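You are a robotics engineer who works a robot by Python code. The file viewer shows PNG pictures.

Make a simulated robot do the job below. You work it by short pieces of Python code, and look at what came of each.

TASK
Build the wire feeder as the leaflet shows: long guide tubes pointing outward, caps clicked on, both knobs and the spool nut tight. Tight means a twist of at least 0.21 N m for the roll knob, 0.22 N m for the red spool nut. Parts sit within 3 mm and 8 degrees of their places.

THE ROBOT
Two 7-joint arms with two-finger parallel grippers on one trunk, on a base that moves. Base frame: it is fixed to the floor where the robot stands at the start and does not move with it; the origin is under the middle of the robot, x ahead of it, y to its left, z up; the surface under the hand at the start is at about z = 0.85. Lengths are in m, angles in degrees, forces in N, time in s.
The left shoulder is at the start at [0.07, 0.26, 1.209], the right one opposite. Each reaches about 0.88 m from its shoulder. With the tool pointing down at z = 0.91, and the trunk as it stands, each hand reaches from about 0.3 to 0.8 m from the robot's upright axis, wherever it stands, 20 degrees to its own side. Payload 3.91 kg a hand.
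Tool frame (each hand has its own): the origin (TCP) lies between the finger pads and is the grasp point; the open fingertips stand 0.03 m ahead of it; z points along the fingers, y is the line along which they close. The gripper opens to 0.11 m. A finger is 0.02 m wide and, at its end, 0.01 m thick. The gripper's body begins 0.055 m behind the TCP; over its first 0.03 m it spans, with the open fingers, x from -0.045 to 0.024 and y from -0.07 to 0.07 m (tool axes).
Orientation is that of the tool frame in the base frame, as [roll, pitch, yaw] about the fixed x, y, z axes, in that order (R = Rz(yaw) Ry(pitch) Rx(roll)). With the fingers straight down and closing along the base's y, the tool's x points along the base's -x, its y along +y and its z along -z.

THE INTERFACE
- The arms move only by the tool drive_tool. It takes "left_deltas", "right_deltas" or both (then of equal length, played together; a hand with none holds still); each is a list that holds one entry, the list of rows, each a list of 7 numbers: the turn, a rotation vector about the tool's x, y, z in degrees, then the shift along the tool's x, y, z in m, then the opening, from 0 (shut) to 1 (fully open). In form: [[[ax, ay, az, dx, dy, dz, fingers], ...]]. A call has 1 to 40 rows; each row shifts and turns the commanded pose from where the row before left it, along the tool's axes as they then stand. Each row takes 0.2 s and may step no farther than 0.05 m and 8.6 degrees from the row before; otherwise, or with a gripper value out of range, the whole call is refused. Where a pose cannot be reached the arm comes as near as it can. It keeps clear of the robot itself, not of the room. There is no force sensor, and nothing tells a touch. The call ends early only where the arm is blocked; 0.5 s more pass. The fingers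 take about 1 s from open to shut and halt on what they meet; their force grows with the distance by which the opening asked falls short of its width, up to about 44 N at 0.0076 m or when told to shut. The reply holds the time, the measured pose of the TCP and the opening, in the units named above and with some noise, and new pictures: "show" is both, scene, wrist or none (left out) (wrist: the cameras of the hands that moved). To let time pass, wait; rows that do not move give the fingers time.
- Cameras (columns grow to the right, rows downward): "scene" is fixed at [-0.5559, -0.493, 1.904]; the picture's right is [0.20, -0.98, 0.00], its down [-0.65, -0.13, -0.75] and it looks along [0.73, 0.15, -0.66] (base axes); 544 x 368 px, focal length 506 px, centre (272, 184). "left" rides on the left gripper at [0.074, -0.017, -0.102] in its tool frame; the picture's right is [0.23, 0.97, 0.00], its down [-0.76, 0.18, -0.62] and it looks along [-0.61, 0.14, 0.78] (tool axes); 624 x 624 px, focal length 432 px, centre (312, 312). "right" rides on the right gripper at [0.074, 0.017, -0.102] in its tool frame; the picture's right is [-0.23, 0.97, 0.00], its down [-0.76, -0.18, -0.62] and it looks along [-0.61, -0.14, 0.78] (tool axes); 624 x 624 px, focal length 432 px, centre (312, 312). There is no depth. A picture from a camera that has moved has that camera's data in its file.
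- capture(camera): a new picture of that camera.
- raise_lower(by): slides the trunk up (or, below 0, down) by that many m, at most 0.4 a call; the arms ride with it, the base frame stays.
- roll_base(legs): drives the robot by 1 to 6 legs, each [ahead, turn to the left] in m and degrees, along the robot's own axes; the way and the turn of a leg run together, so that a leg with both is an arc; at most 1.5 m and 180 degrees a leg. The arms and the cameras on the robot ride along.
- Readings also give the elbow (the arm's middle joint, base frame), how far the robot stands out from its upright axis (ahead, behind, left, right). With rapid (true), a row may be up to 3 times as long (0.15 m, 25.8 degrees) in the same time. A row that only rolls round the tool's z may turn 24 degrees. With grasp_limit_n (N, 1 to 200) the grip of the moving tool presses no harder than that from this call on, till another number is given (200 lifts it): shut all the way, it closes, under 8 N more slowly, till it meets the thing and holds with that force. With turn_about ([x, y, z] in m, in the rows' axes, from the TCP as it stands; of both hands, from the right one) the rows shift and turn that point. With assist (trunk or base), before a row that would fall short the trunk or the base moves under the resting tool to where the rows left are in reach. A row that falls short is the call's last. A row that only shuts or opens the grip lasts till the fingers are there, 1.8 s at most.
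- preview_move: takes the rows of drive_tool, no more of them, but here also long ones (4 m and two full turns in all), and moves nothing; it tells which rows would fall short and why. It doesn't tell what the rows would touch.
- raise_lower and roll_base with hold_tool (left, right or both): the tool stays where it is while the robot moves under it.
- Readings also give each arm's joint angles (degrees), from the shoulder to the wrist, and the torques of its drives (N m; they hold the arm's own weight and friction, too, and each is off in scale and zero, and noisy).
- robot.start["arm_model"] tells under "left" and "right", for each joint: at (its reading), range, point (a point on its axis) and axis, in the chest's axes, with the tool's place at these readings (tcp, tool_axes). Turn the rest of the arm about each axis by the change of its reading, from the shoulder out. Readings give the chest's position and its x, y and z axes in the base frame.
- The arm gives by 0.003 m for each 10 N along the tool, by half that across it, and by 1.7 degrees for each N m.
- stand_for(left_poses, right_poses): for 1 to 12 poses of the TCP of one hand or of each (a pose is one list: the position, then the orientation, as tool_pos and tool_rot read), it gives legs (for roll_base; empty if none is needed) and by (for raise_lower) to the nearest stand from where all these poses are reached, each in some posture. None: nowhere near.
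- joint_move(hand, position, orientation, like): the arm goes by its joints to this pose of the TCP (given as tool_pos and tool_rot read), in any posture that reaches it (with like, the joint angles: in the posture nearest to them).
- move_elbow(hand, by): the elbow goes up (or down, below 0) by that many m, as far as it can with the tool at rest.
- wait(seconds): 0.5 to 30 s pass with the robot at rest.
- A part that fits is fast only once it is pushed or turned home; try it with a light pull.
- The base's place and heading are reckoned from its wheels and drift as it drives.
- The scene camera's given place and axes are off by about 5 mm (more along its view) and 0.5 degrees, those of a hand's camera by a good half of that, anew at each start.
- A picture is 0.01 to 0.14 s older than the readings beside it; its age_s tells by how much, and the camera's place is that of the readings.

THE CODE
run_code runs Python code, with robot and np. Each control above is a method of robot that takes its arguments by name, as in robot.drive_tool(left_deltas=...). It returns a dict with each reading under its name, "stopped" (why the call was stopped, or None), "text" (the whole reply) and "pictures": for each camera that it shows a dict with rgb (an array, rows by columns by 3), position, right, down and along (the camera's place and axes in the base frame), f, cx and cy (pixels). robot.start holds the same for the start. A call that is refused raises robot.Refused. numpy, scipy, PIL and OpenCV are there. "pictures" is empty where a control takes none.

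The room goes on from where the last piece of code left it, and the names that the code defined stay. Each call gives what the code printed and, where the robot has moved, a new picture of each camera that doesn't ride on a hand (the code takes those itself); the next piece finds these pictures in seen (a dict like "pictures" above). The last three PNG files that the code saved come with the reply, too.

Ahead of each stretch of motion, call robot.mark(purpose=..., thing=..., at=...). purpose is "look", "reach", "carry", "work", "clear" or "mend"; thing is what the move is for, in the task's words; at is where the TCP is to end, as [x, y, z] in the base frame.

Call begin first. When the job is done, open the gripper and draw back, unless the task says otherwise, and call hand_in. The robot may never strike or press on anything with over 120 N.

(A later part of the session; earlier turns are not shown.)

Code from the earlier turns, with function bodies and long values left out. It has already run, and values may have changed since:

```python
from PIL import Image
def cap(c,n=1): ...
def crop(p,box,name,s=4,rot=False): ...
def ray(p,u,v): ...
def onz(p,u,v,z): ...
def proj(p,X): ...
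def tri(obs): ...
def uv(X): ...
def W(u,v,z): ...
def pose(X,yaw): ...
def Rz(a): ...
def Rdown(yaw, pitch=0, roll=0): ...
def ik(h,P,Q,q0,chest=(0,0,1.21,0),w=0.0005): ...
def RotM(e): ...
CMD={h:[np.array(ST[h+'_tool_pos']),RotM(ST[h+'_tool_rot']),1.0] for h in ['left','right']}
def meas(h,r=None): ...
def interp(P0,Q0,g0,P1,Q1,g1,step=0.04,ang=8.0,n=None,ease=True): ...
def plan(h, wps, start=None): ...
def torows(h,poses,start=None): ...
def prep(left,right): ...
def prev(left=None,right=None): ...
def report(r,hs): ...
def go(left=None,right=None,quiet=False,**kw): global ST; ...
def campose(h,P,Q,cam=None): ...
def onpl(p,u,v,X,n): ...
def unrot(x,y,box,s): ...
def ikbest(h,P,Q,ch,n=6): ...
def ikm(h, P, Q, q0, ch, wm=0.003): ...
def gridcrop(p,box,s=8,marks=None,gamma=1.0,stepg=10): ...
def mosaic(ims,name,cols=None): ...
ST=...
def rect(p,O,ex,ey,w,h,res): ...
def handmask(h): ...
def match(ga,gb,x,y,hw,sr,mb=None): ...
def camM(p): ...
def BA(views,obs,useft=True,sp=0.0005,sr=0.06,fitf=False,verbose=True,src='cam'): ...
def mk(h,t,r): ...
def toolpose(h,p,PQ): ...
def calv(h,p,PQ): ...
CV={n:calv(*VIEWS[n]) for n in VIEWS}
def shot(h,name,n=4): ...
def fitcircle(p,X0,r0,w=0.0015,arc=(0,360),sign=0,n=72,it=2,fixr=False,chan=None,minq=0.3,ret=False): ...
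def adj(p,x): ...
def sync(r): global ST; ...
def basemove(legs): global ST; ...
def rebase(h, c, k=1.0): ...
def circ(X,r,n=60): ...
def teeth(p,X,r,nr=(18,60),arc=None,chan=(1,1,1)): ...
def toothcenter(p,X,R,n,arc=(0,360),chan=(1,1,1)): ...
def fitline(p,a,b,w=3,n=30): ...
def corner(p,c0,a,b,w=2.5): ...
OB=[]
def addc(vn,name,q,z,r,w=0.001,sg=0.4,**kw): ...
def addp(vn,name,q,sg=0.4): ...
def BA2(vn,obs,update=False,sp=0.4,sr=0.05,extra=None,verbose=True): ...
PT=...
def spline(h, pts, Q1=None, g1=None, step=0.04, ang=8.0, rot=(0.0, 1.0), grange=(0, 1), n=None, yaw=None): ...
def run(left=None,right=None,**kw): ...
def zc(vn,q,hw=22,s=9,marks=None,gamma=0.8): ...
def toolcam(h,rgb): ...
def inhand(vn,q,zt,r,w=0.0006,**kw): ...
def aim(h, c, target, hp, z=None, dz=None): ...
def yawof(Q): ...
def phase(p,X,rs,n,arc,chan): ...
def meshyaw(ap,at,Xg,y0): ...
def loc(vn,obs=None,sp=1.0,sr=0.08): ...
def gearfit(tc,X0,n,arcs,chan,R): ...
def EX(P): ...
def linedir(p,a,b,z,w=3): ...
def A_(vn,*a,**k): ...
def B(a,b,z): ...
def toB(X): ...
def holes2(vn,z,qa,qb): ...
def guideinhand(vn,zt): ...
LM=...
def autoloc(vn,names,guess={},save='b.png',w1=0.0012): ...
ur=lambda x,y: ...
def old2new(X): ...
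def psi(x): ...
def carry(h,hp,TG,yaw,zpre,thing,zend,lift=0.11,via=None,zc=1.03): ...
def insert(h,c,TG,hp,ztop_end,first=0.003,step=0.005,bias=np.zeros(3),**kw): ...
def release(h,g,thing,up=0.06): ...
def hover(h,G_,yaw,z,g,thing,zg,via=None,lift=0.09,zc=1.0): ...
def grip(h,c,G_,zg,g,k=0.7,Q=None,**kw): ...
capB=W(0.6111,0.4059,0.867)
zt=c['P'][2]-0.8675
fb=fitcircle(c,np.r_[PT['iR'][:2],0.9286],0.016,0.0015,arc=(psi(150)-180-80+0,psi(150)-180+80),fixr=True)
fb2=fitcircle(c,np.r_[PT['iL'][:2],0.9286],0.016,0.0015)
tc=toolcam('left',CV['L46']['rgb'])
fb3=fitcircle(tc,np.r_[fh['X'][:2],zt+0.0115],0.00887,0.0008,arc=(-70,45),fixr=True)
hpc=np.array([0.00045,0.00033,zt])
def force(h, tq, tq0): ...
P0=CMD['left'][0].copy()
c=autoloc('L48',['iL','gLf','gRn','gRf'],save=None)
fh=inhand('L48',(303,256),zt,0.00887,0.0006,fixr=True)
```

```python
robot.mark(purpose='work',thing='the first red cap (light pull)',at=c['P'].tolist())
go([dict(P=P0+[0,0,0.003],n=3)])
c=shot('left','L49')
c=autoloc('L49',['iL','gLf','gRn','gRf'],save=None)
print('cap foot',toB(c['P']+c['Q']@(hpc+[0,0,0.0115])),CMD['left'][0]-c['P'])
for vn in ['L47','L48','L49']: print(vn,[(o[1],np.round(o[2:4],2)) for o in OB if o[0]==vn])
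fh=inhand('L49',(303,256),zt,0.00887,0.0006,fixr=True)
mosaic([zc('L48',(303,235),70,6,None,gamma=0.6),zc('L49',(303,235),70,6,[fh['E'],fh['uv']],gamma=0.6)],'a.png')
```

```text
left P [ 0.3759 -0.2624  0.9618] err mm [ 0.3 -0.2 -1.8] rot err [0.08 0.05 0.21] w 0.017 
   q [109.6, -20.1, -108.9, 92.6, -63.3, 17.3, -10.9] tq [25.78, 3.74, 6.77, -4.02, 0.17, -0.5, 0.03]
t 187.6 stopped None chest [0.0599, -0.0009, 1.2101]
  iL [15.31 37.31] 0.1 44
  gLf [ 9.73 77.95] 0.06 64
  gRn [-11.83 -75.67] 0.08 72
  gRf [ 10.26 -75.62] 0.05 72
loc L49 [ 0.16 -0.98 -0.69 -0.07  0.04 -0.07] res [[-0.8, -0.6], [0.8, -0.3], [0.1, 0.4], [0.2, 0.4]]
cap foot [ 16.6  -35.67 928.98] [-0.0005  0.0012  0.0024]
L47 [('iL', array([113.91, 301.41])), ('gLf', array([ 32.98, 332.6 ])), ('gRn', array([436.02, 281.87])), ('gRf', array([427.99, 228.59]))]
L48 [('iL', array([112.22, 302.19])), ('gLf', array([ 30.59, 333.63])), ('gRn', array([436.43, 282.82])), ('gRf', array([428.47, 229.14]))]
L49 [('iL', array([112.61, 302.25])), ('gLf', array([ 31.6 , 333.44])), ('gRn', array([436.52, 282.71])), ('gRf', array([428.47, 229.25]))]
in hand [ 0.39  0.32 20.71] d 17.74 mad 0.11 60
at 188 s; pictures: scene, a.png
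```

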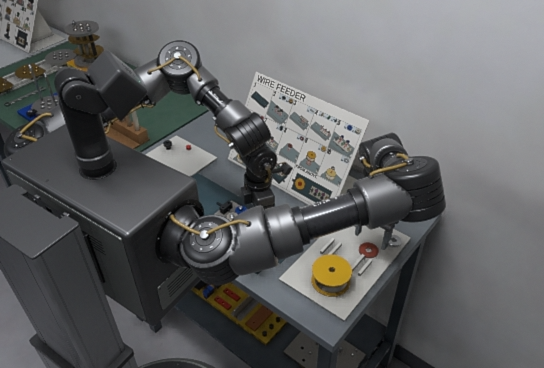

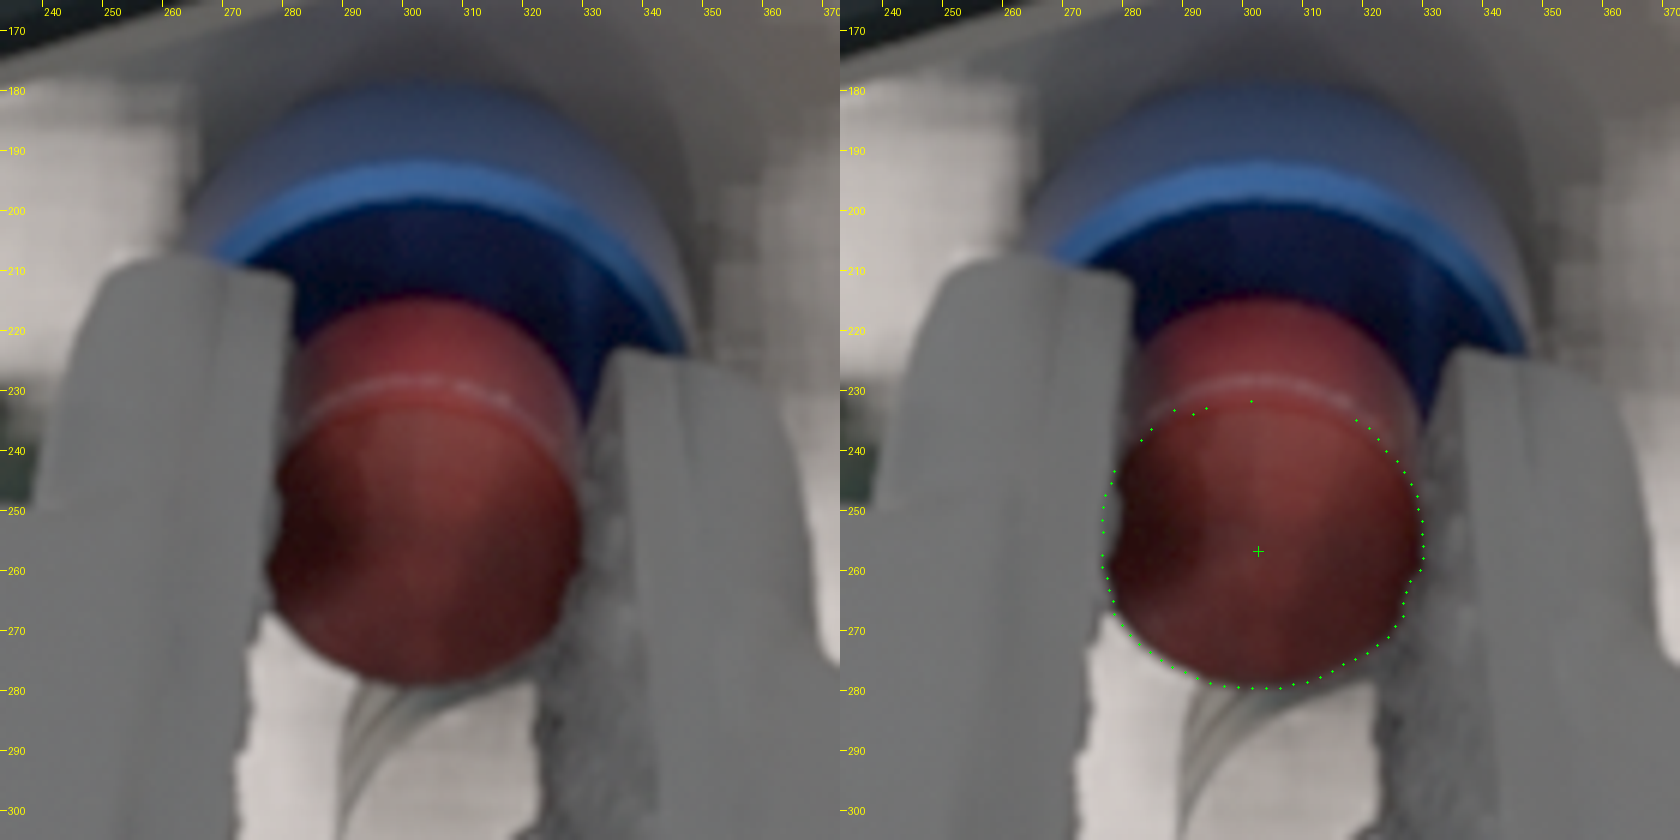

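```python
robot.mark(purpose='clear',thing='the first red cap',at=(CMD['left'][0]+[0,0,0.06]).tolist())
go([dict(P=CMD['left'][0]-[0,0,0.0025],g=0.25,n=2)],quiet=True)
hover('left',capB,psi(200),0.925,0.27,'the second red cap',0.888,via=[W(0.46,0.19,1.035)])
c=shot('left','L50');Image.fromarray(c['rgb']).resize((936,936),Image.BICUBIC).save('b.png');q=proj(c,capB);print(q,c['P'])
f=addc('L50','capB',q,0.8675,0.00887,0.0012)
d=c['position']-f['X'];a=np.degrees(np.arctan2(d[1],d[0]))
fb=fitcircle(c,np.r_[f['X'][:2],0.856],f['r'],0.001,arc=(a-60,a+60),fixr=True);print(uv(fb['X']),uv(f['X']))
mosaic([zc('L50',f['uv']-[0,5],36,10,[f['E'],fb['E'],f['uv']])],'a.png')
```

```text
17 rows: every row is in reach
left P [0.7291 0.0728 0.9245] err mm [-1.   1.3 -0.5] rot err [ 0.1  -0.01  0.16] w 0.0288 
   q [103.7, 32.5, -122.8, 83.1, -66.1, 14.3, -24.2] tq [28.66, -1.53, 5.92, -1.37, -0.09, 0.09, -0.03]
t 192.5 stopped None chest [0.0605, -0.0005, 1.212]
[307.7092 206.5785] [0.7297 0.0731 0.9251]
L50 capB [0.6106 0.4053 0.8675] d 17.61 mad 0.03 55
[0.6107 0.4053 0.856 ] [0.6106 0.4053 0.8675]
at 193 s; pictures: scene, b.png, a.png
```

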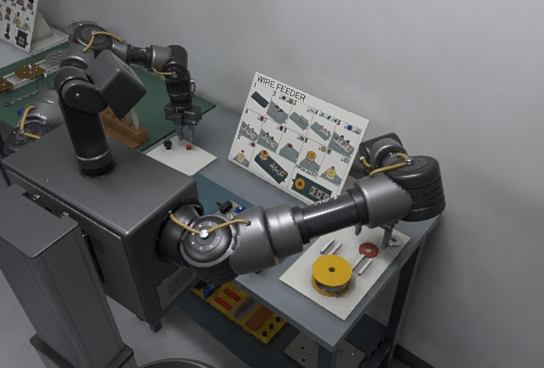

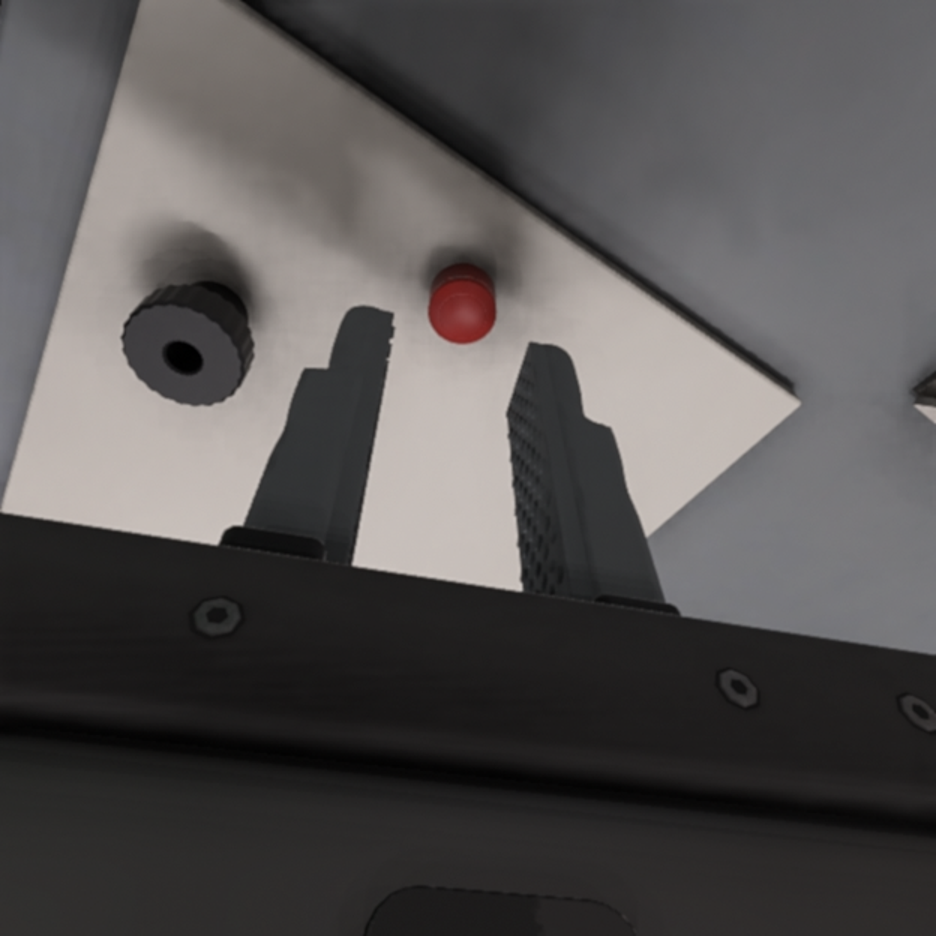

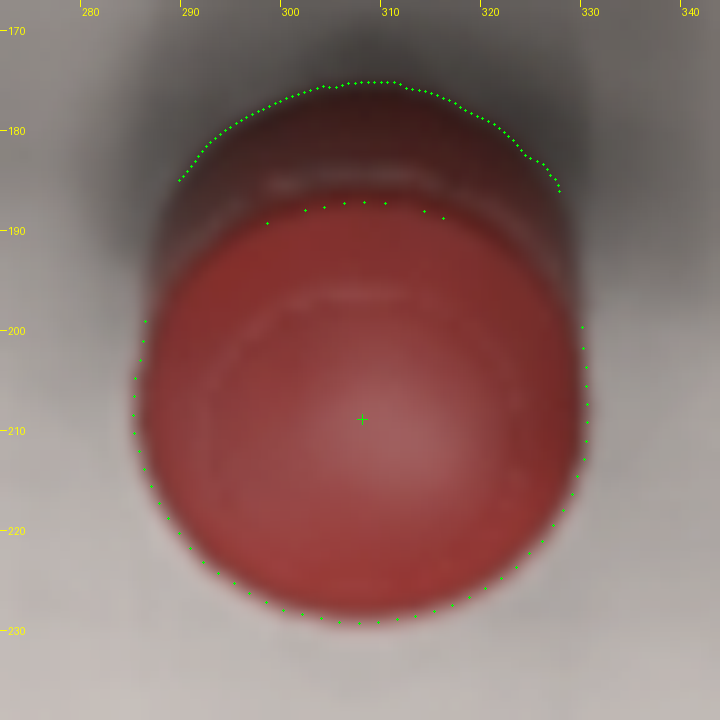

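```python
G=f['X'].copy()
grip('left',c,G,0.8885,0.27,k=0.7)
c=shot('left','L51');print(c['P'],G)
zt=c['P'][2]-0.8675
fh=inhand('L51',(303,256),zt,0.00887,0.0008,fixr=True)
assert 0.0155<ST['left_width']<0.0185
hpc=fh['X'].copy()
zpre=0.937+0.005+0.0115+zt
carry('left',hpc,PT['iL'],psi(200),zpre,'the second red cap',0.929+0.0115+zt,via=[W(0.49,0.19,1.035)])
c=shot('left','L52');Image.fromarray(c['rgb']).resize((1248,1248),Image.BICUBIC).save('b.png')
mosaic([zc('L51',fh['uv'],60,6,[fh['E'],fh['uv']])],'a.png')
for k in LM: print(k,proj(c,PT[k]).round(1))
```

```text
left P [0.7295 0.07   0.8898] err mm [ 0.1 -1.2  1.3] rot err [-0.1   0.01  0.16] w 0.0168 
   q [99.6, 32.0, -122.9, 81.5, -63.4, 12.0, -24.5] tq [29.81, -1.28, 6.11, -1.45, -0.13, 0.09, 0.05]
t 194.8 stopped None chest [0.0607, -0.0005, 1.212]
[0.7293 0.0699 0.8899] [0.7294 0.0712 0.8675]
in hand [ 0.46  0.41 22.35] d 17.74 mad 0.11 64
15 rows: every row is in reach
left P [ 0.409  -0.2019  0.9743] err mm [ 0.4 -2.  -1.6] rot err [-0.1   0.01  0.31] w 0.0168 
   q [109.2, -9.1, -106.6, 104.7, -66.1, 13.4, 39.4] tq [24.63, 2.58, 6.13, -1.46, -0.16, 0.03, 0.04]
t 198.3 stopped None chest [0.0603, -0.0002, 1.2103]
dL [251.5 305.6]
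dR [395.7 375.9]
iL [298.4 234.2]
iR [447.3 320. ]
hRn [387.6 335.3]
hRf [436.  288.1]
hLn [258.8 267.6]
hLf [300.8 206.4]
gCn [336.9 323.3]
gCf [369.4 287.5]
gLn [163.  234.5]
gLf [187.5 184.9]
gRn [466.1 389.4]
gRf [501.8 362.2]
at 198 s; pictures: scene, b.png, a.png
```

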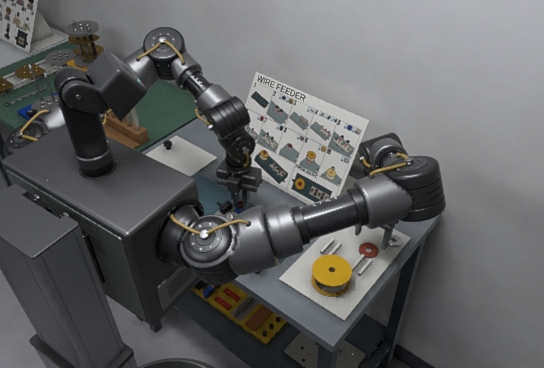

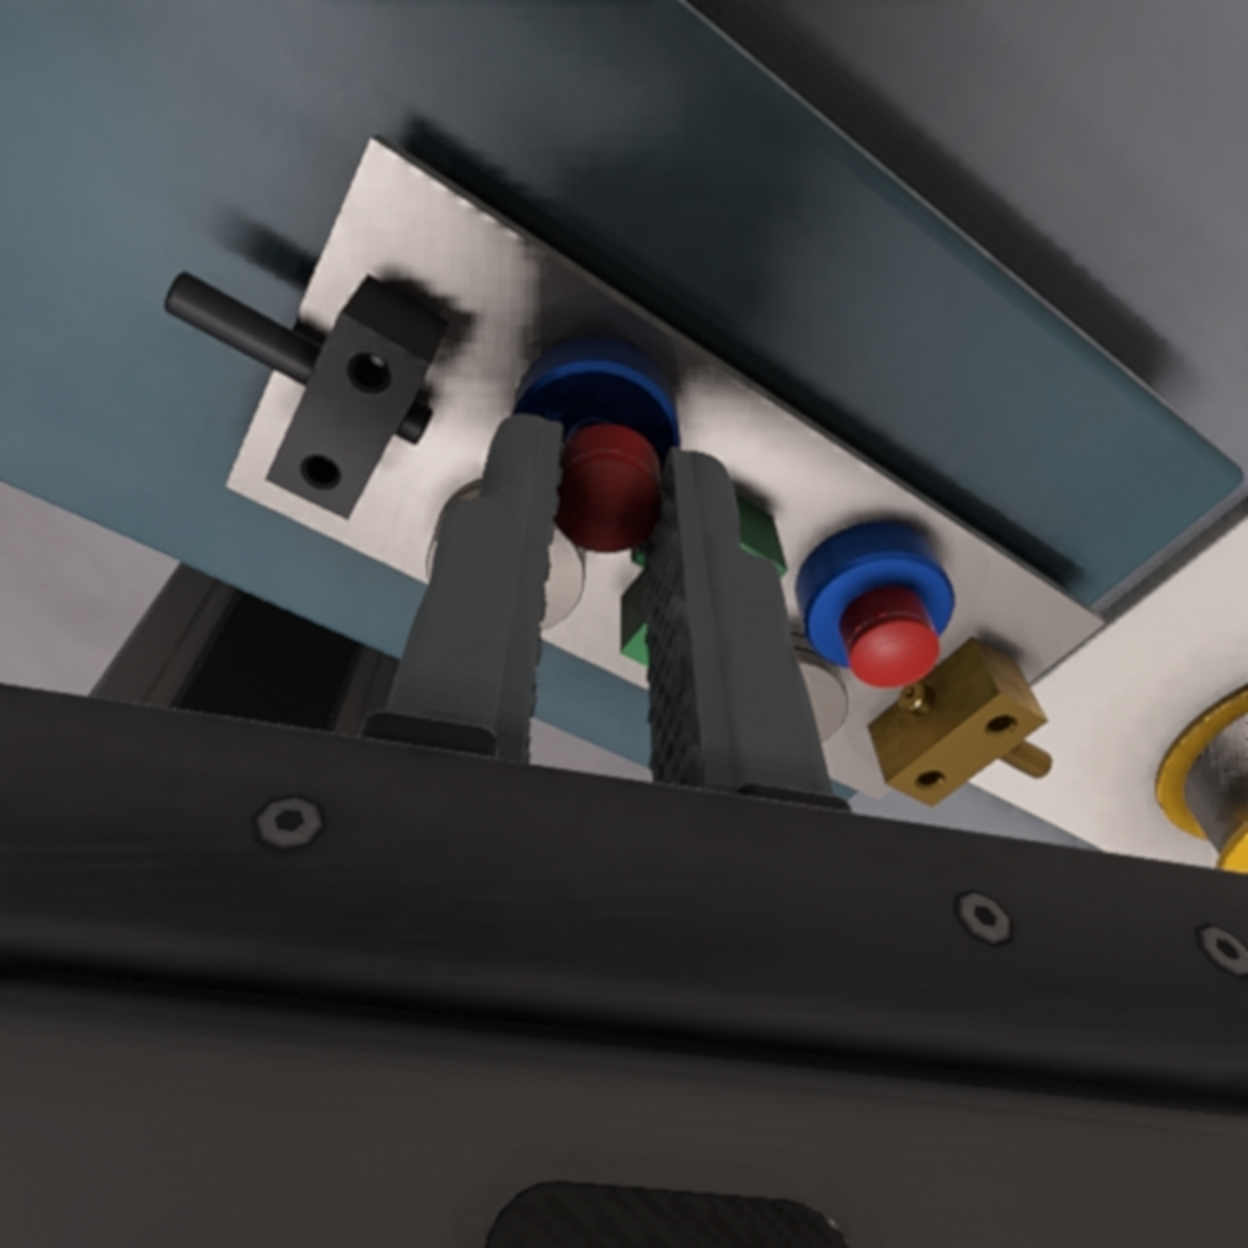

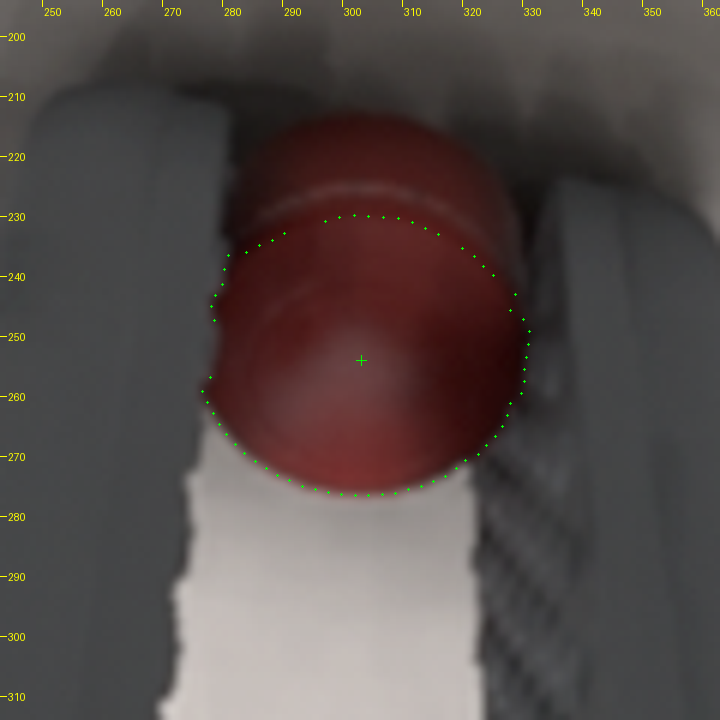

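```python
c=autoloc('L52',['gLn','gLf','gRn','gRf'])
Y=psi(200)-180
fb=fitcircle(c,np.r_[PT['iL'][:2],0.9286],0.016,0.001,arc=(Y-80,Y+80),fixr=True);print('blue',toB(fb['X']),fb['mad'])
fr=fitcircle(c,np.r_[PT['iR'][:2],0.9405],0.00887,0.001,fixr=True);print('capR',toB(fr['X']),fr['mad'])
fh=inhand('L52',(303,254),zt,0.00887,0.0006,fixr=True)
tc=toolcam('left',CV['L52']['rgb'])
fb3=fitcircle(tc,np.r_[fh['X'][:2],zt+0.0115],0.00887,0.0008,arc=(-70,45),fixr=True);print(fb3['X']*1e3)
mosaic([zc('L52',(303,225),70,6,[fh['E'],fh['uv'],fb['E'],fb3['E']],gamma=0.6),zc('L52',fr['uv']-[0,15],50,8.4,[fr['E'],fr['uv']])],'a.png')
print(toB(c['P']+c['Q']@(fh['X']+[0,0,0.0115])))
```

```text
gLn [-12.27  76.34] 0.09 71
  gLf [ 9.88 76.35] 0.05 70
  gRn [-11.88 -76.76] 0.07 55
  gRf [ 10.12 -76.62] 0.05 54
loc L52 [ 0.31 -0.73 -0.78 -0.02  0.   -0.04] res [[0.1, -0.2], [0.1, -0.1], [-0.3, 0.2], [0.0, 0.1]]
blue [ 17.43  36.16 928.6 ] 0.07381116239819907
capR [ 16.39 -35.98 940.5 ] 0.10933734320799776
in hand [ 0.53  0.47 22.35] d 17.74 mad 0.16 63
[ 0.8265  0.3936 33.8511]
[ 19.05  34.25 939.25]
at 198 s; pictures: b.png, a.png
```

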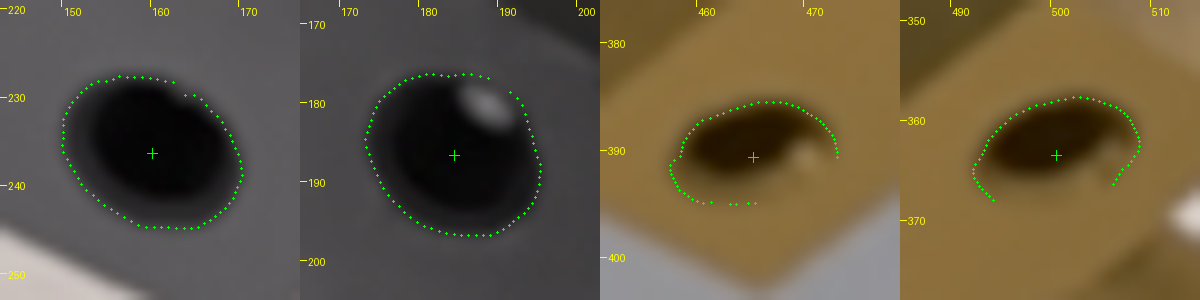

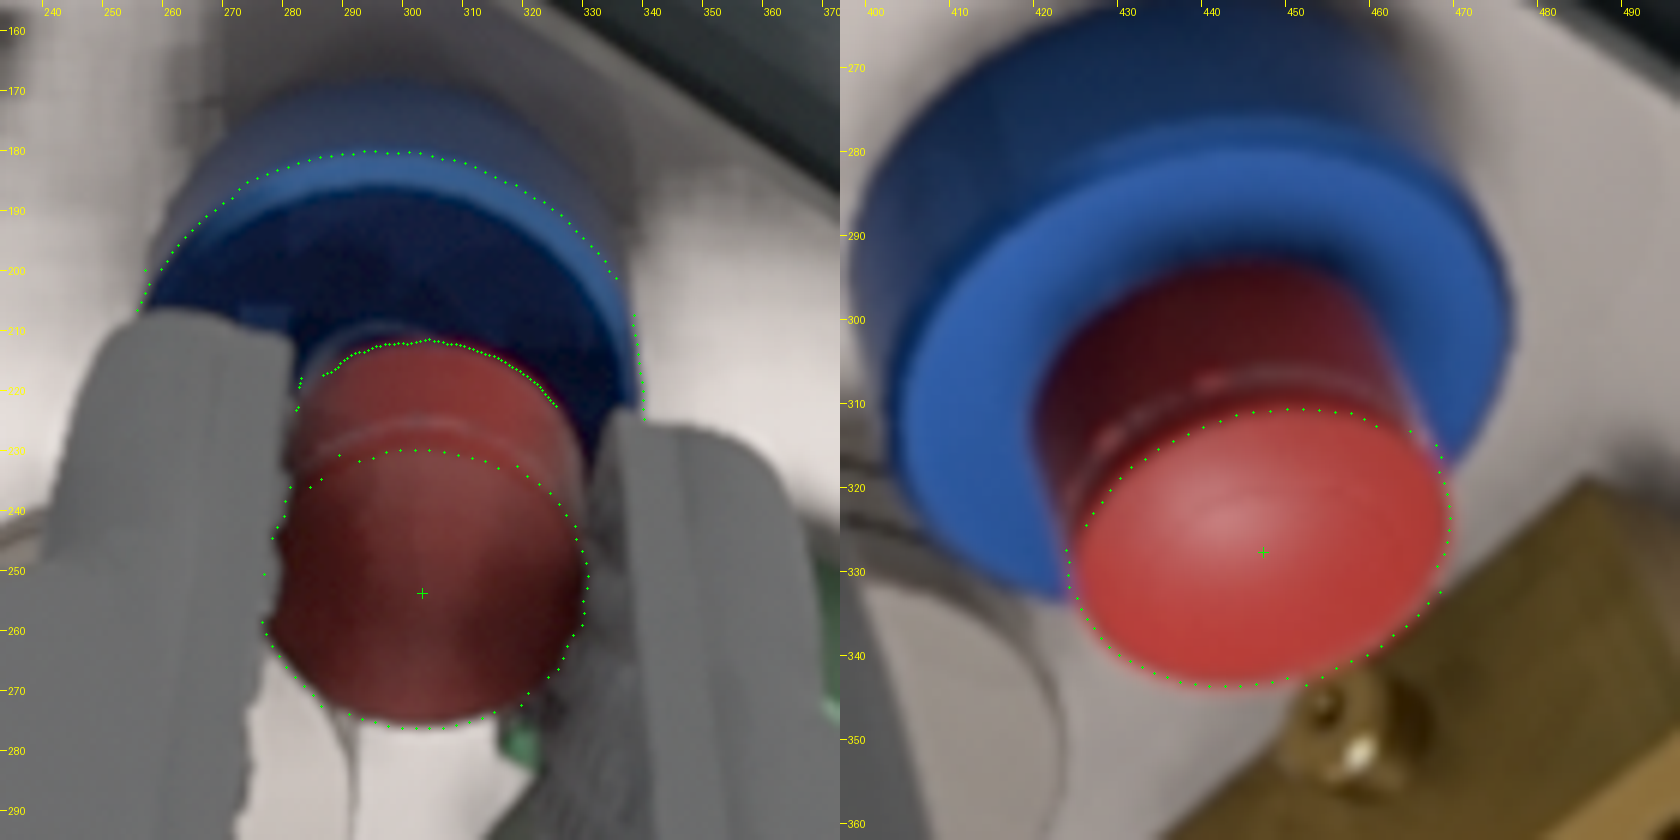

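```python
hpc=np.array([0.0006,0.00042,zt])
insert('left',c,PT['iL'],hpc,0.929+0.0115,first=0.0,step=0.004)
c=shot('left','L53')
c=autoloc('L53',['gLn','gLf','gRf'],save='b.png')
foot=toB(c['P']+c['Q']@(hpc+[0,0,0.0115]));print('cap foot',foot,CMD['left'][0]-c['P'])
fh=inhand('L53',(303,254),zt,0.00887,0.0006,fixr=True)
mosaic([zc('L53',(303,235),70,7,[fh['E'],fh['uv']],gamma=0.6)],'a.png')
```

```text
offset mm (u,v,z of held point from target) [ 2.37 -1.62 13.75]
left P [ 0.4075 -0.1986  0.9648] err mm [ 0.2 -1.3 -0.8] rot err [-0.1   0.01  0.31] w 0.0168 
   q [108.2, -9.1, -107.2, 105.3, -65.9, 12.1, 39.8] tq [23.26, 2.13, 5.83, -1.6, -0.13, -0.01, 0.06]
t 199.9 stopped None chest [0.0608, -0.0003, 1.2102]
  gLn [-12.37  76.35] 0.08 72
  gLf [ 9.75 76.41] 0.03 68
  gRf [ 10.04 -76.67] 0.04 48
loc L53 [ 0.4  -0.84 -0.78 -0.01  0.   -0.03] res [[0.0, -0.1], [0.2, -0.1], [-0.1, 0.2]]
cap foot [ 16.46  36.01 930.36] [-0.001   0.0023  0.0014]
in hand [ 0.59  0.41 22.35] d 17.74 mad 0.12 58
at 200 s; pictures: scene, b.png, a.png
```

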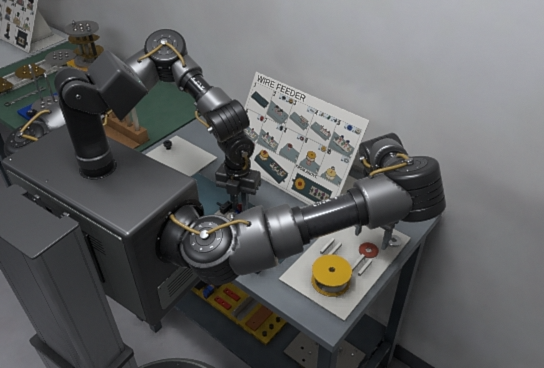

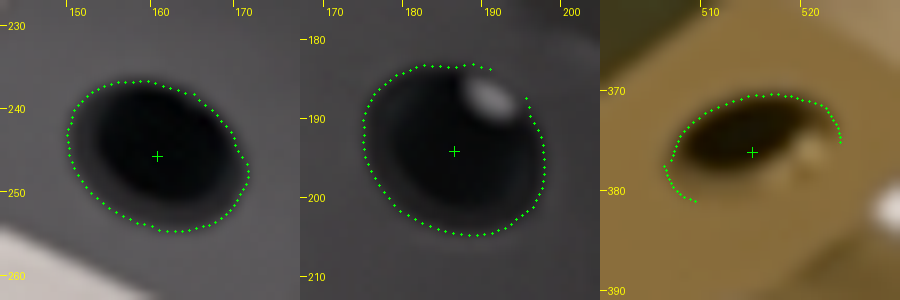

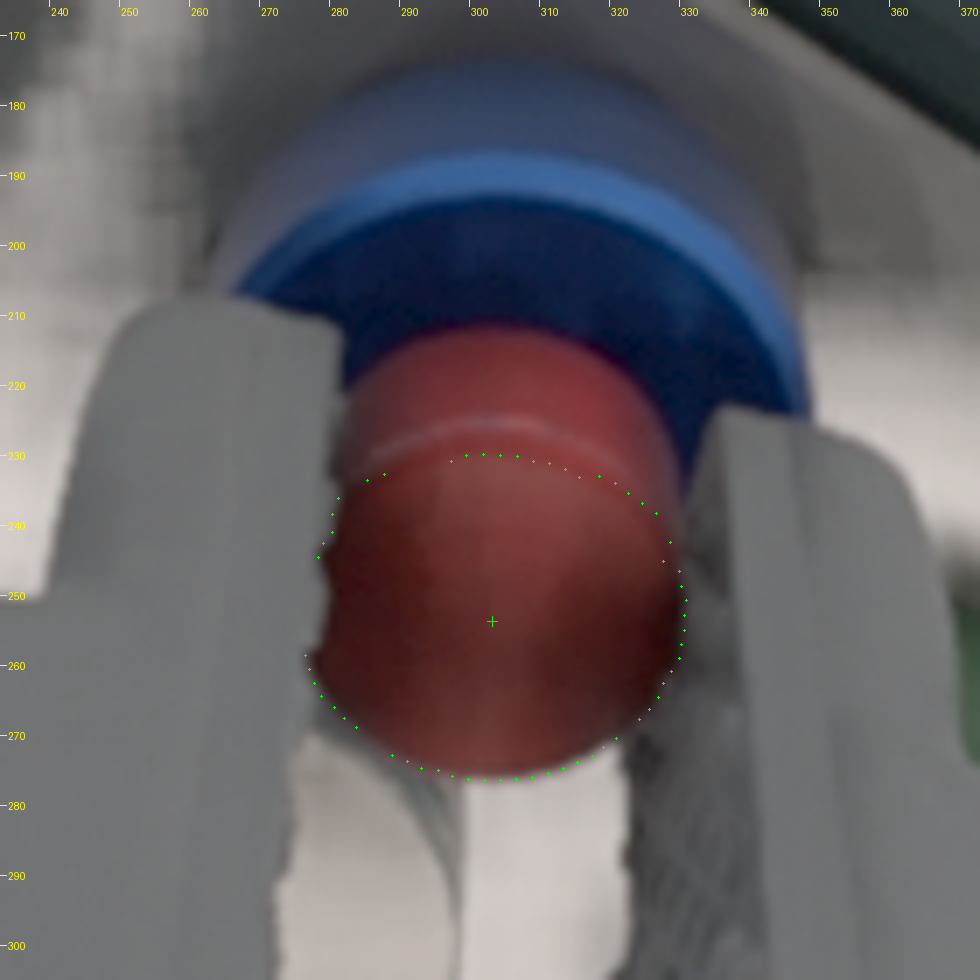

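```python
P0=CMD['left'][0].copy()
robot.mark(purpose='work',thing='the second red cap',at=(c['P']-[0,0,0.001]).tolist())
go([dict(P=P0-[0,0,0.0095],n=3)])
c=shot('left','L54');c=autoloc('L54',['gLn','gLf','gRf'],save=None)
foot=toB(c['P']+c['Q']@(hpc+[0,0,0.0115]));print('cap foot',foot,CMD['left'][0]-c['P'])
fh=inhand('L54',(303,254),zt,0.00887,0.0006,fixr=True)
if foot[2]<929.8:
    robot.mark(purpose='work',thing='the second red cap (light pull)',at=c['P'].tolist())
    go([dict(P=P0+[0,0,0.0012],n=3)])
    c=shot('left','L55');c=autoloc('L55',['gLn','gLf','gRf'],save=None)
    foot=toB(c['P']+c['Q']@(hpc+[0,0,0.0115]));print('cap foot',foot,CMD['left'][0]-c['P'])
    fh=inhand('L55',(303,254),zt,0.00887,0.0006,fixr=True)
    mosaic([zc(v,(303,235),70,4.5,None,gamma=0.6) for v in ['L53','L54','L55']],'a.png')
for vn in ['L53','L54','L55']: print(vn,[(o[1],np.round(o[2:4],2)) for o in OB if o[0]==vn])
```

```text
left P [ 0.4072 -0.1998  0.962 ] err mm [-0.1 -2.5  5.9] rot err [-0.42 -0.15  0.41] w 0.0168 
   q [107.8, -9.1, -107.3, 105.4, -65.9, 11.4, 40.0] tq [15.42, -0.03, 2.1, 0.71, -0.03, 0.56, -0.09]
t 200.8 stopped None chest [0.0602, -0.0005, 1.2098]
  gLn [-11.51  75.93] 0.07 72
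  gLf [10.55 75.96] 0.03 72
  gRf [ 10.76 -76.88] 0.05 55
loc L54 [ 0.02 -0.17 -0.54 -0.01  0.   -0.02] res [[0.0, -0.0], [0.1, -0.1], [-0.2, 0.1]]
cap foot [ 16.19  35.76 928.4 ] [-0.0005  0.0022 -0.0061]
in hand [ 0.59  0.43 22.35] d 17.74 mad 0.11 63
left P [ 0.4064 -0.199   0.9668] err mm [-0.9 -1.7 -0. ] rot err [-0.21 -0.07  0.31] w 0.0168 
   q [108.3, -9.0, -106.8, 105.6, -66.2, 12.1, 40.0] tq [23.13, 2.14, 5.56, -1.56, -0.22, 0.28, -0.01]
t 201.8 stopped None chest [0.0601, 0.0003, 1.2102]
  gLn [-11.97  75.9 ] 0.06 72
  gLf [10.1 75.9] 0.03 65
  gRf [ 10.42 -77.07] 0.05 49
loc L55 [ 0.34 -0.27 -0.71 -0.01  0.   -0.03] res [[0.1, -0.0], [0.1, -0.2], [-0.2, 0.2]]
cap foot [ 15.91  36.17 932.68] [-0.0005  0.0019  0.0003]
in hand [ 0.5   0.41 22.35] d 17.74 mad 0.13 59
L53 [('gLn', array([160.94, 245.81])), ('gLf', array([186.61, 194.14])), ('gRf', array([515.25, 376.2 ]))]
L54 [('gLn', array([158.77, 247.88])), ('gLf', array([184.88, 195.55])), ('gRf', array([516.59, 378.82]))]
L55 [('gLn', array([163.69, 241.51])), ('gLf', array([189.45, 190.12])), ('gRf', array([514.65, 371.55]))]
at 202 s; pictures: scene, a.png
```

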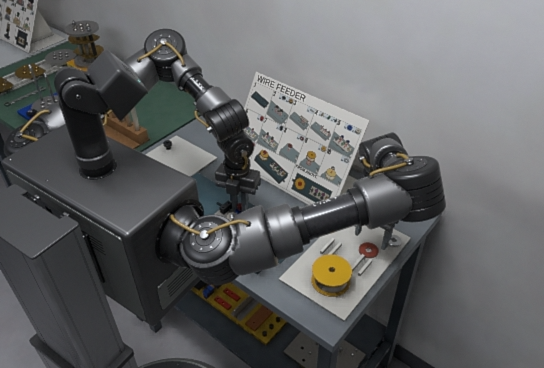

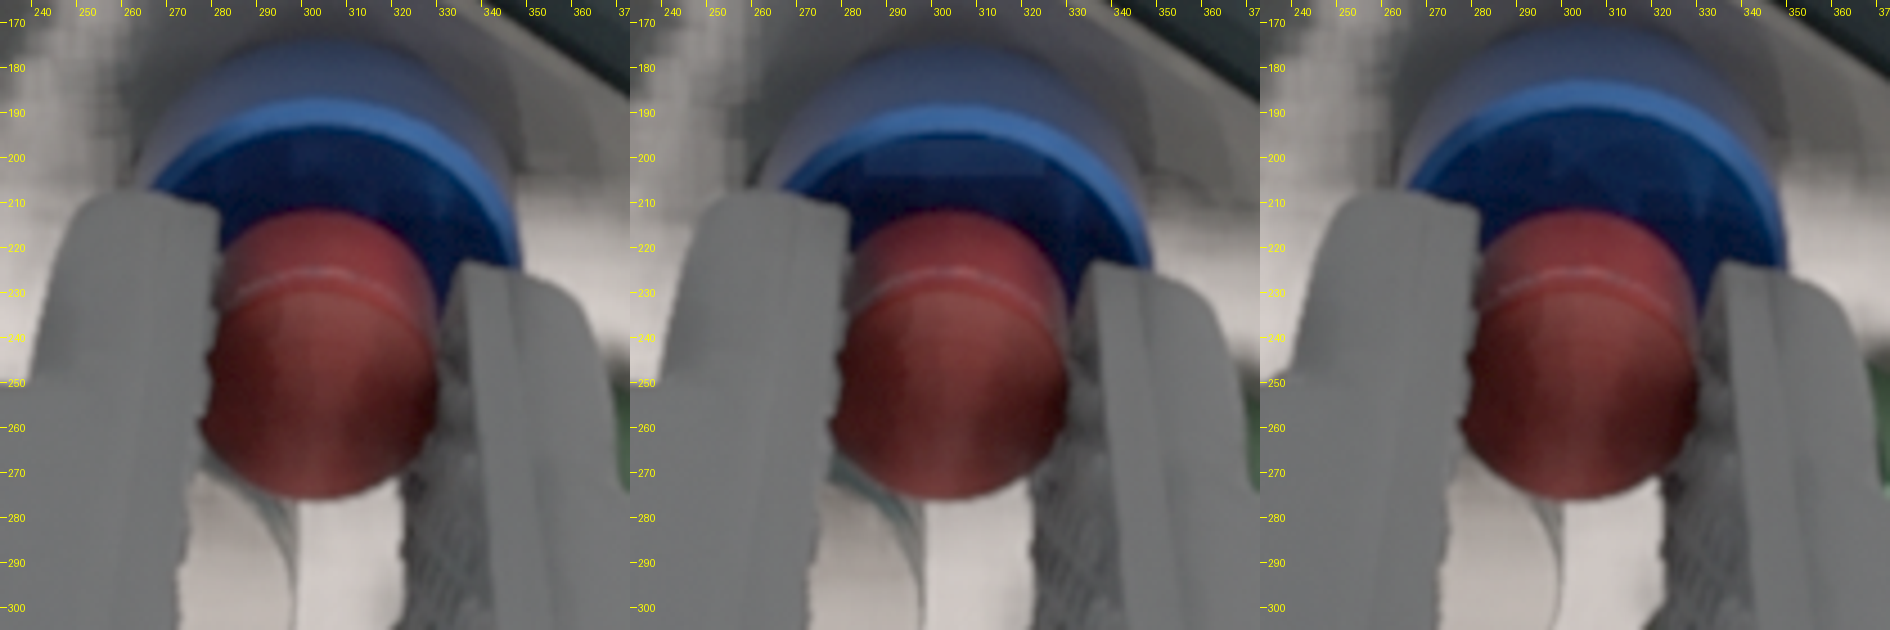

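```python
robot.mark(purpose='work',thing='the second red cap',at=(c['P']-[0,0,0.004]).tolist())
P1=P0+np.array([0.0003,-0.0005,0])
go([dict(P=P1-[0,0,0.014],n=5)])
c=shot('left','L56');c=autoloc('L56',['gLn','gLf','gRf'],save=None)
foot=toB(c['P']+c['Q']@(hpc+[0,0,0.0115]));print('cap foot',foot,CMD['left'][0]-c['P'])
fh=inhand('L56',(303,254),zt,0.00887,0.0006,fixr=True)
for vn in ['L54','L56']: print(vn,[(o[1],np.round(o[2:4],2)) for o in OB if o[0]==vn])
mosaic([zc(v,(303,235),70,6,None,gamma=0.6) for v in ['L54','L56']],'a.png')
```

```text
left P [ 0.4069 -0.1995  0.9623] err mm [-0.7 -1.7 10.7] rot err [-0.35 -0.36  0.41] w 0.0169 
   q [107.6, -9.3, -107.3, 105.0, -66.2, 11.4, 39.7] tq [11.14, -0.89, 0.6, 0.36, 0.37, -0.09, 0.02]
t 203.0 stopped None chest [0.0594, 0.0009, 1.2116]
  gLn [-12.04  75.95] 0.1 72
  gLf [10.15 75.97] 0.03 70
  gRf [ 10.49 -77.07] 0.05 49
loc L56 [ 0.26 -0.29 -0.78 -0.02  0.   -0.04] res [[0.1, -0.2], [0.1, -0.1], [-0.2, 0.3]]
cap foot [ 16.28  35.76 928.32] [-0.0001  0.0019 -0.0106]
in hand [ 0.48  0.45 22.35] d 17.74 mad 0.14 64
L54 [('gLn', array([158.77, 247.88])), ('gLf', array([184.88, 195.55])), ('gRf', array([516.59, 378.82]))]
L56 [('gLn', array([158.51, 248.19])), ('gLf', array([184.79, 195.67])), ('gRf', array([516.79, 379.5 ]))]
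at 203 s; pictures: scene, a.png
```

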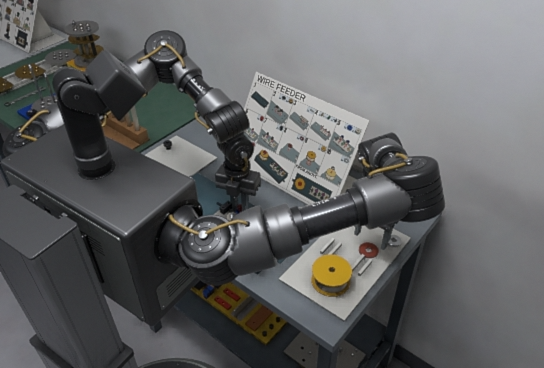

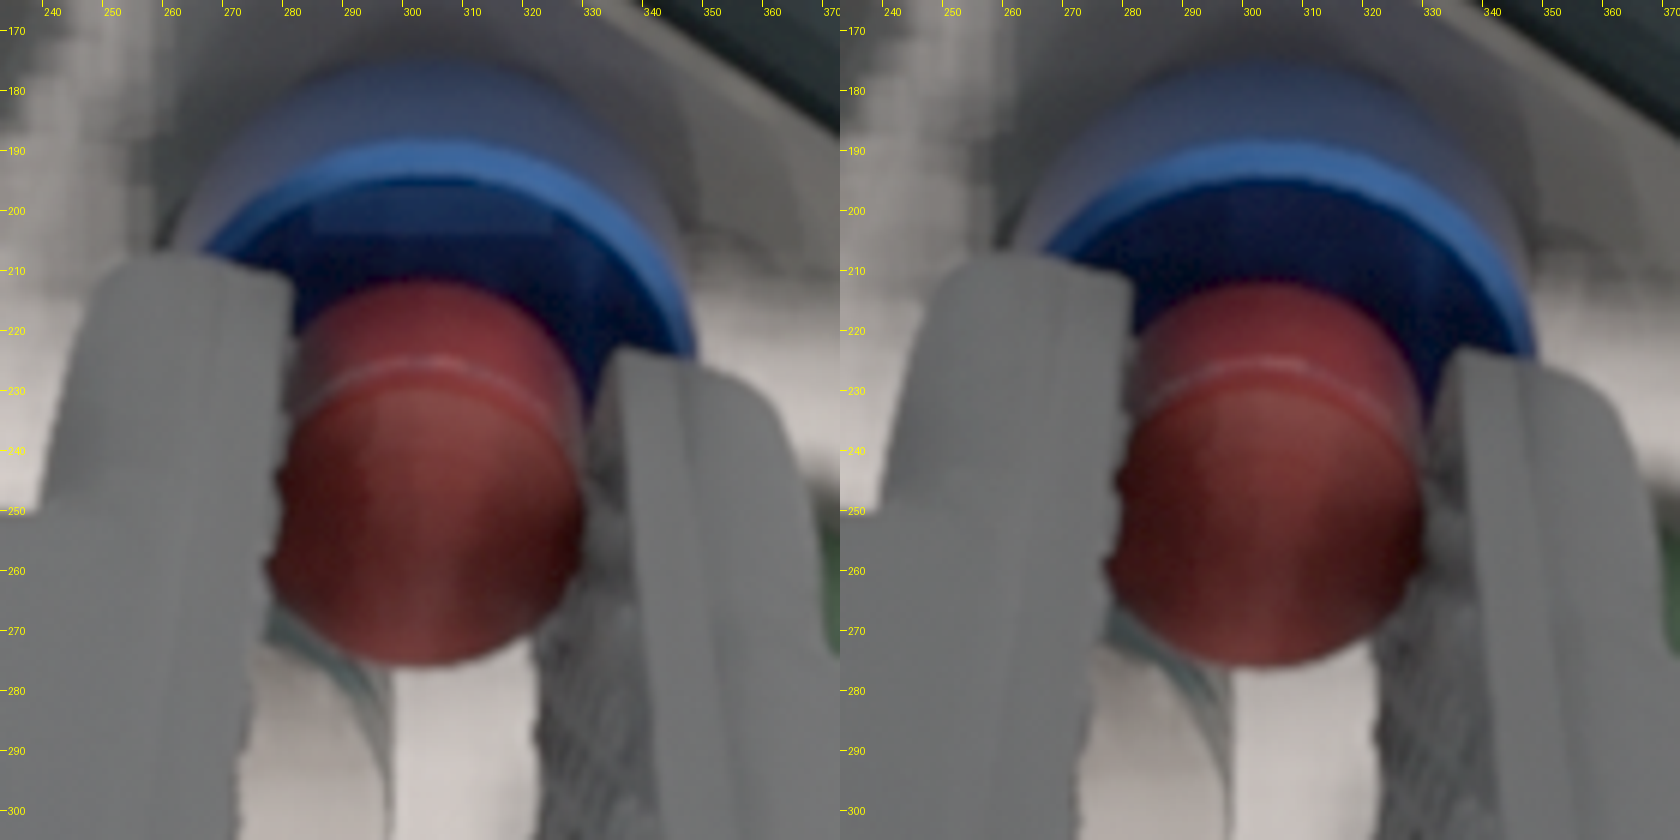

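```python
robot.mark(purpose='work',thing='the second red cap (light pull)',at=c['P'].tolist())
go([dict(P=P1-[0,0,0.0009],n=4)])
c=shot('left','L57');c=autoloc('L57',['gLn','gLf','gRf'],save=None)
foot=toB(c['P']+c['Q']@(hpc+[0,0,0.0115]));print('cap foot',foot,CMD['left'][0]-c['P'])
fh=inhand('L57',(303,254),zt,0.00887,0.0006,fixr=True)
for vn in ['L54','L56','L57']: print(vn,[(o[1],np.round(o[2:4],2)) for o in OB if o[0]==vn])
mosaic([zc(v,(303,235),70,6,None,gamma=0.6) for v in ['L56','L57']],'a.png')
```

```text
left P [ 0.4074 -0.1992  0.9658] err mm [-0.2 -1.4  1.1] rot err [-0.11 -0.09  0.31] w 0.0168 
   q [108.0, -9.1, -106.8, 105.2, -66.4, 12.0, 39.7] tq [23.89, 2.47, 6.23, -2.0, -0.07, 0.05, 0.02]
t 204.3 stopped None chest [0.0596, 0.001, 1.2105]
  gLn [-12.27  76.55] 0.09 72
  gLf [ 9.89 76.55] 0.03 66
  gRf [ 10.25 -76.7 ] 0.05 51
loc L57 [ 0.12 -0.87 -0.96 -0.02  0.   -0.04] res [[0.1, -0.1], [0.1, -0.1], [-0.2, 0.3]]
cap foot [ 16.36  35.55 931.13] [-0.0003  0.0022 -0.0003]
in hand [ 0.04  0.49 22.35] d 17.74 mad 0.08 62
L54 [('gLn', array([158.77, 247.88])), ('gLf', array([184.88, 195.55])), ('gRf', array([516.59, 378.82]))]
L56 [('gLn', array([158.51, 248.19])), ('gLf', array([184.79, 195.67])), ('gRf', array([516.79, 379.5 ]))]
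L57 [('gLn', array([160.22, 243.82])), ('gLf', array([185.94, 192.15])), ('gRf', array([514.19, 374.27]))]
at 204 s; pictures: scene, a.png
```

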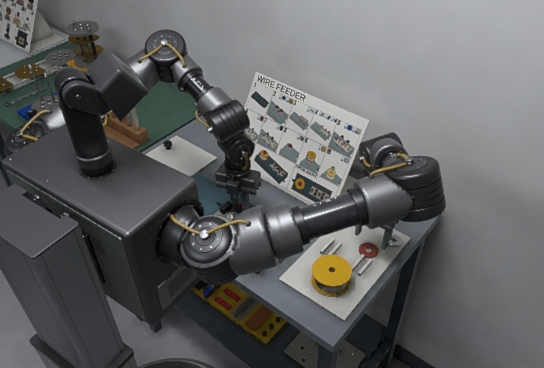

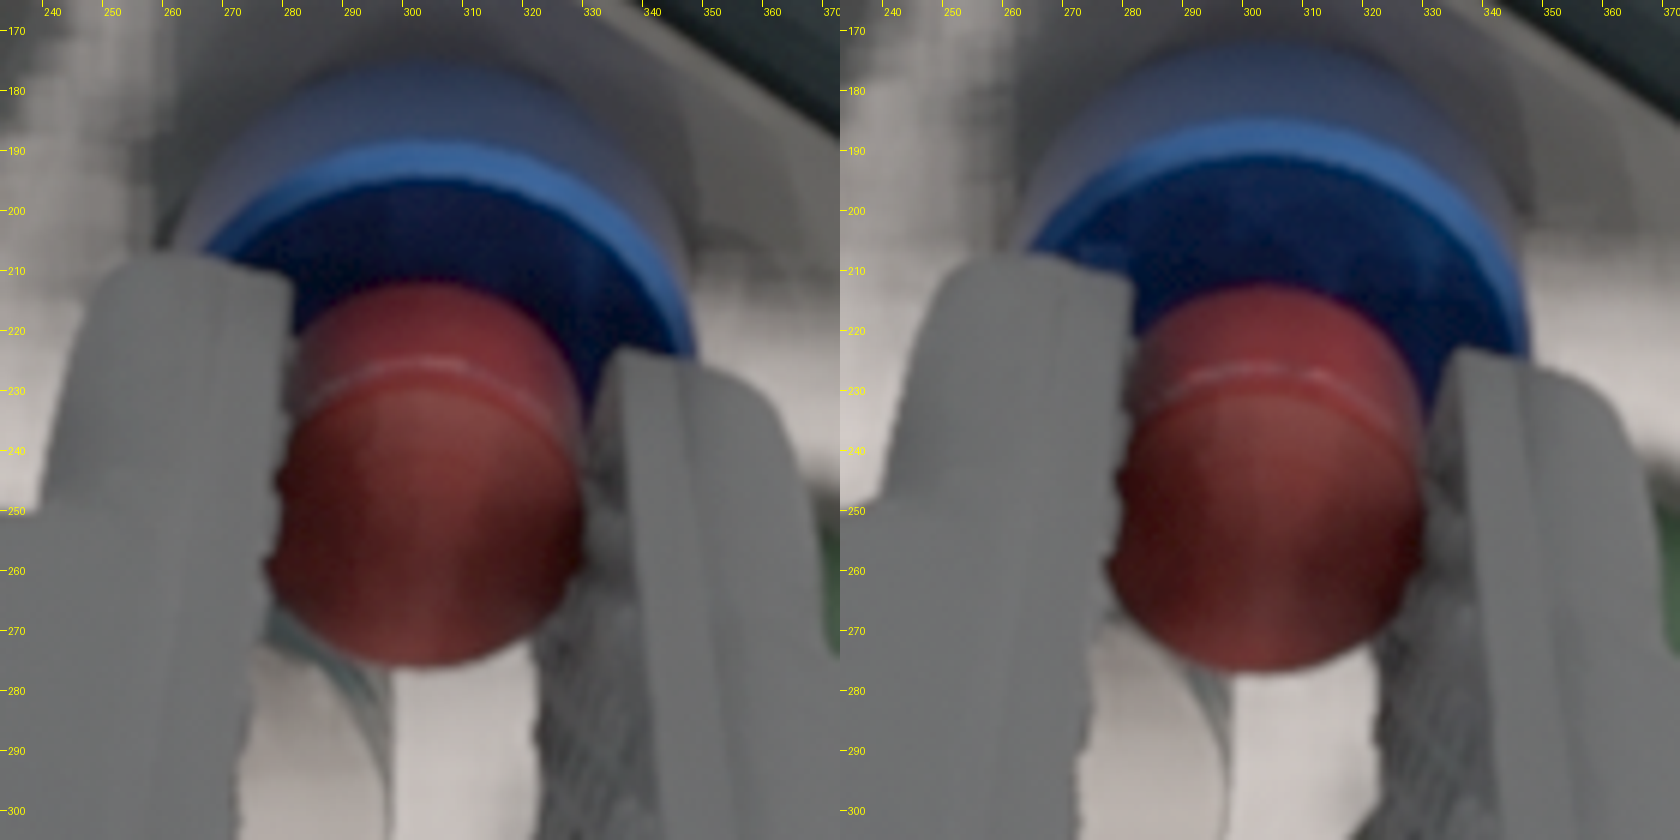

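```python
AM=robot.start['arm_model'];print(AM['left'].keys() if isinstance(AM['left'],dict) else AM['left'])
print(AM['left'])
```

```text
dict_keys(['at', 'range', 'point', 'axis', 'slides', 'tcp', 'tool_axes'])
{'at': [135.51, 12.36, -75.21, 120.35, -83.65, 49.99, -152.77], 'range': [[-66.0, 170.0], [-23.0, 147.0], [-147.0, 147.0], [2.0, 144.0], [-84.0, 84.0], [-115.0, 115.0], [-172.0, 172.0]], 'point': [[0.0698, 0.1879, 0.0001], [0.0698, 0.2603, 0.0001], [0.1475, 0.2846, 0.0792], [0.3277, 0.312, 0.2739], [0.2577, 0.0887, 0.2814], [0.3106, 0.0615, 0.2316], [0.3106, 0.0615, 0.1766]], 'axis': [[0.0, -1.0, 0.0001], [-0.7135, 0.0001, 0.7007], [-0.6845, -0.2141, -0.6969], [0.7281, -0.2495, -0.6385], [-0.5719, 0.2924, -0.7665], [0.4561, 0.8899, -0.0008], [-0.0004, 0.0011, 1.0]], 'slides': [False, False, False, False, False, False, False], 'tcp': [0.3106, 0.0613, 0.0416], 'tool_axes': [[-1.0, -0.0016, -0.0004], [-0.0016, 1.0, -0.0011], [0.0004, -0.0011, -1.0]]}
at 204 s; pictures: none, as the robot has not moved
```

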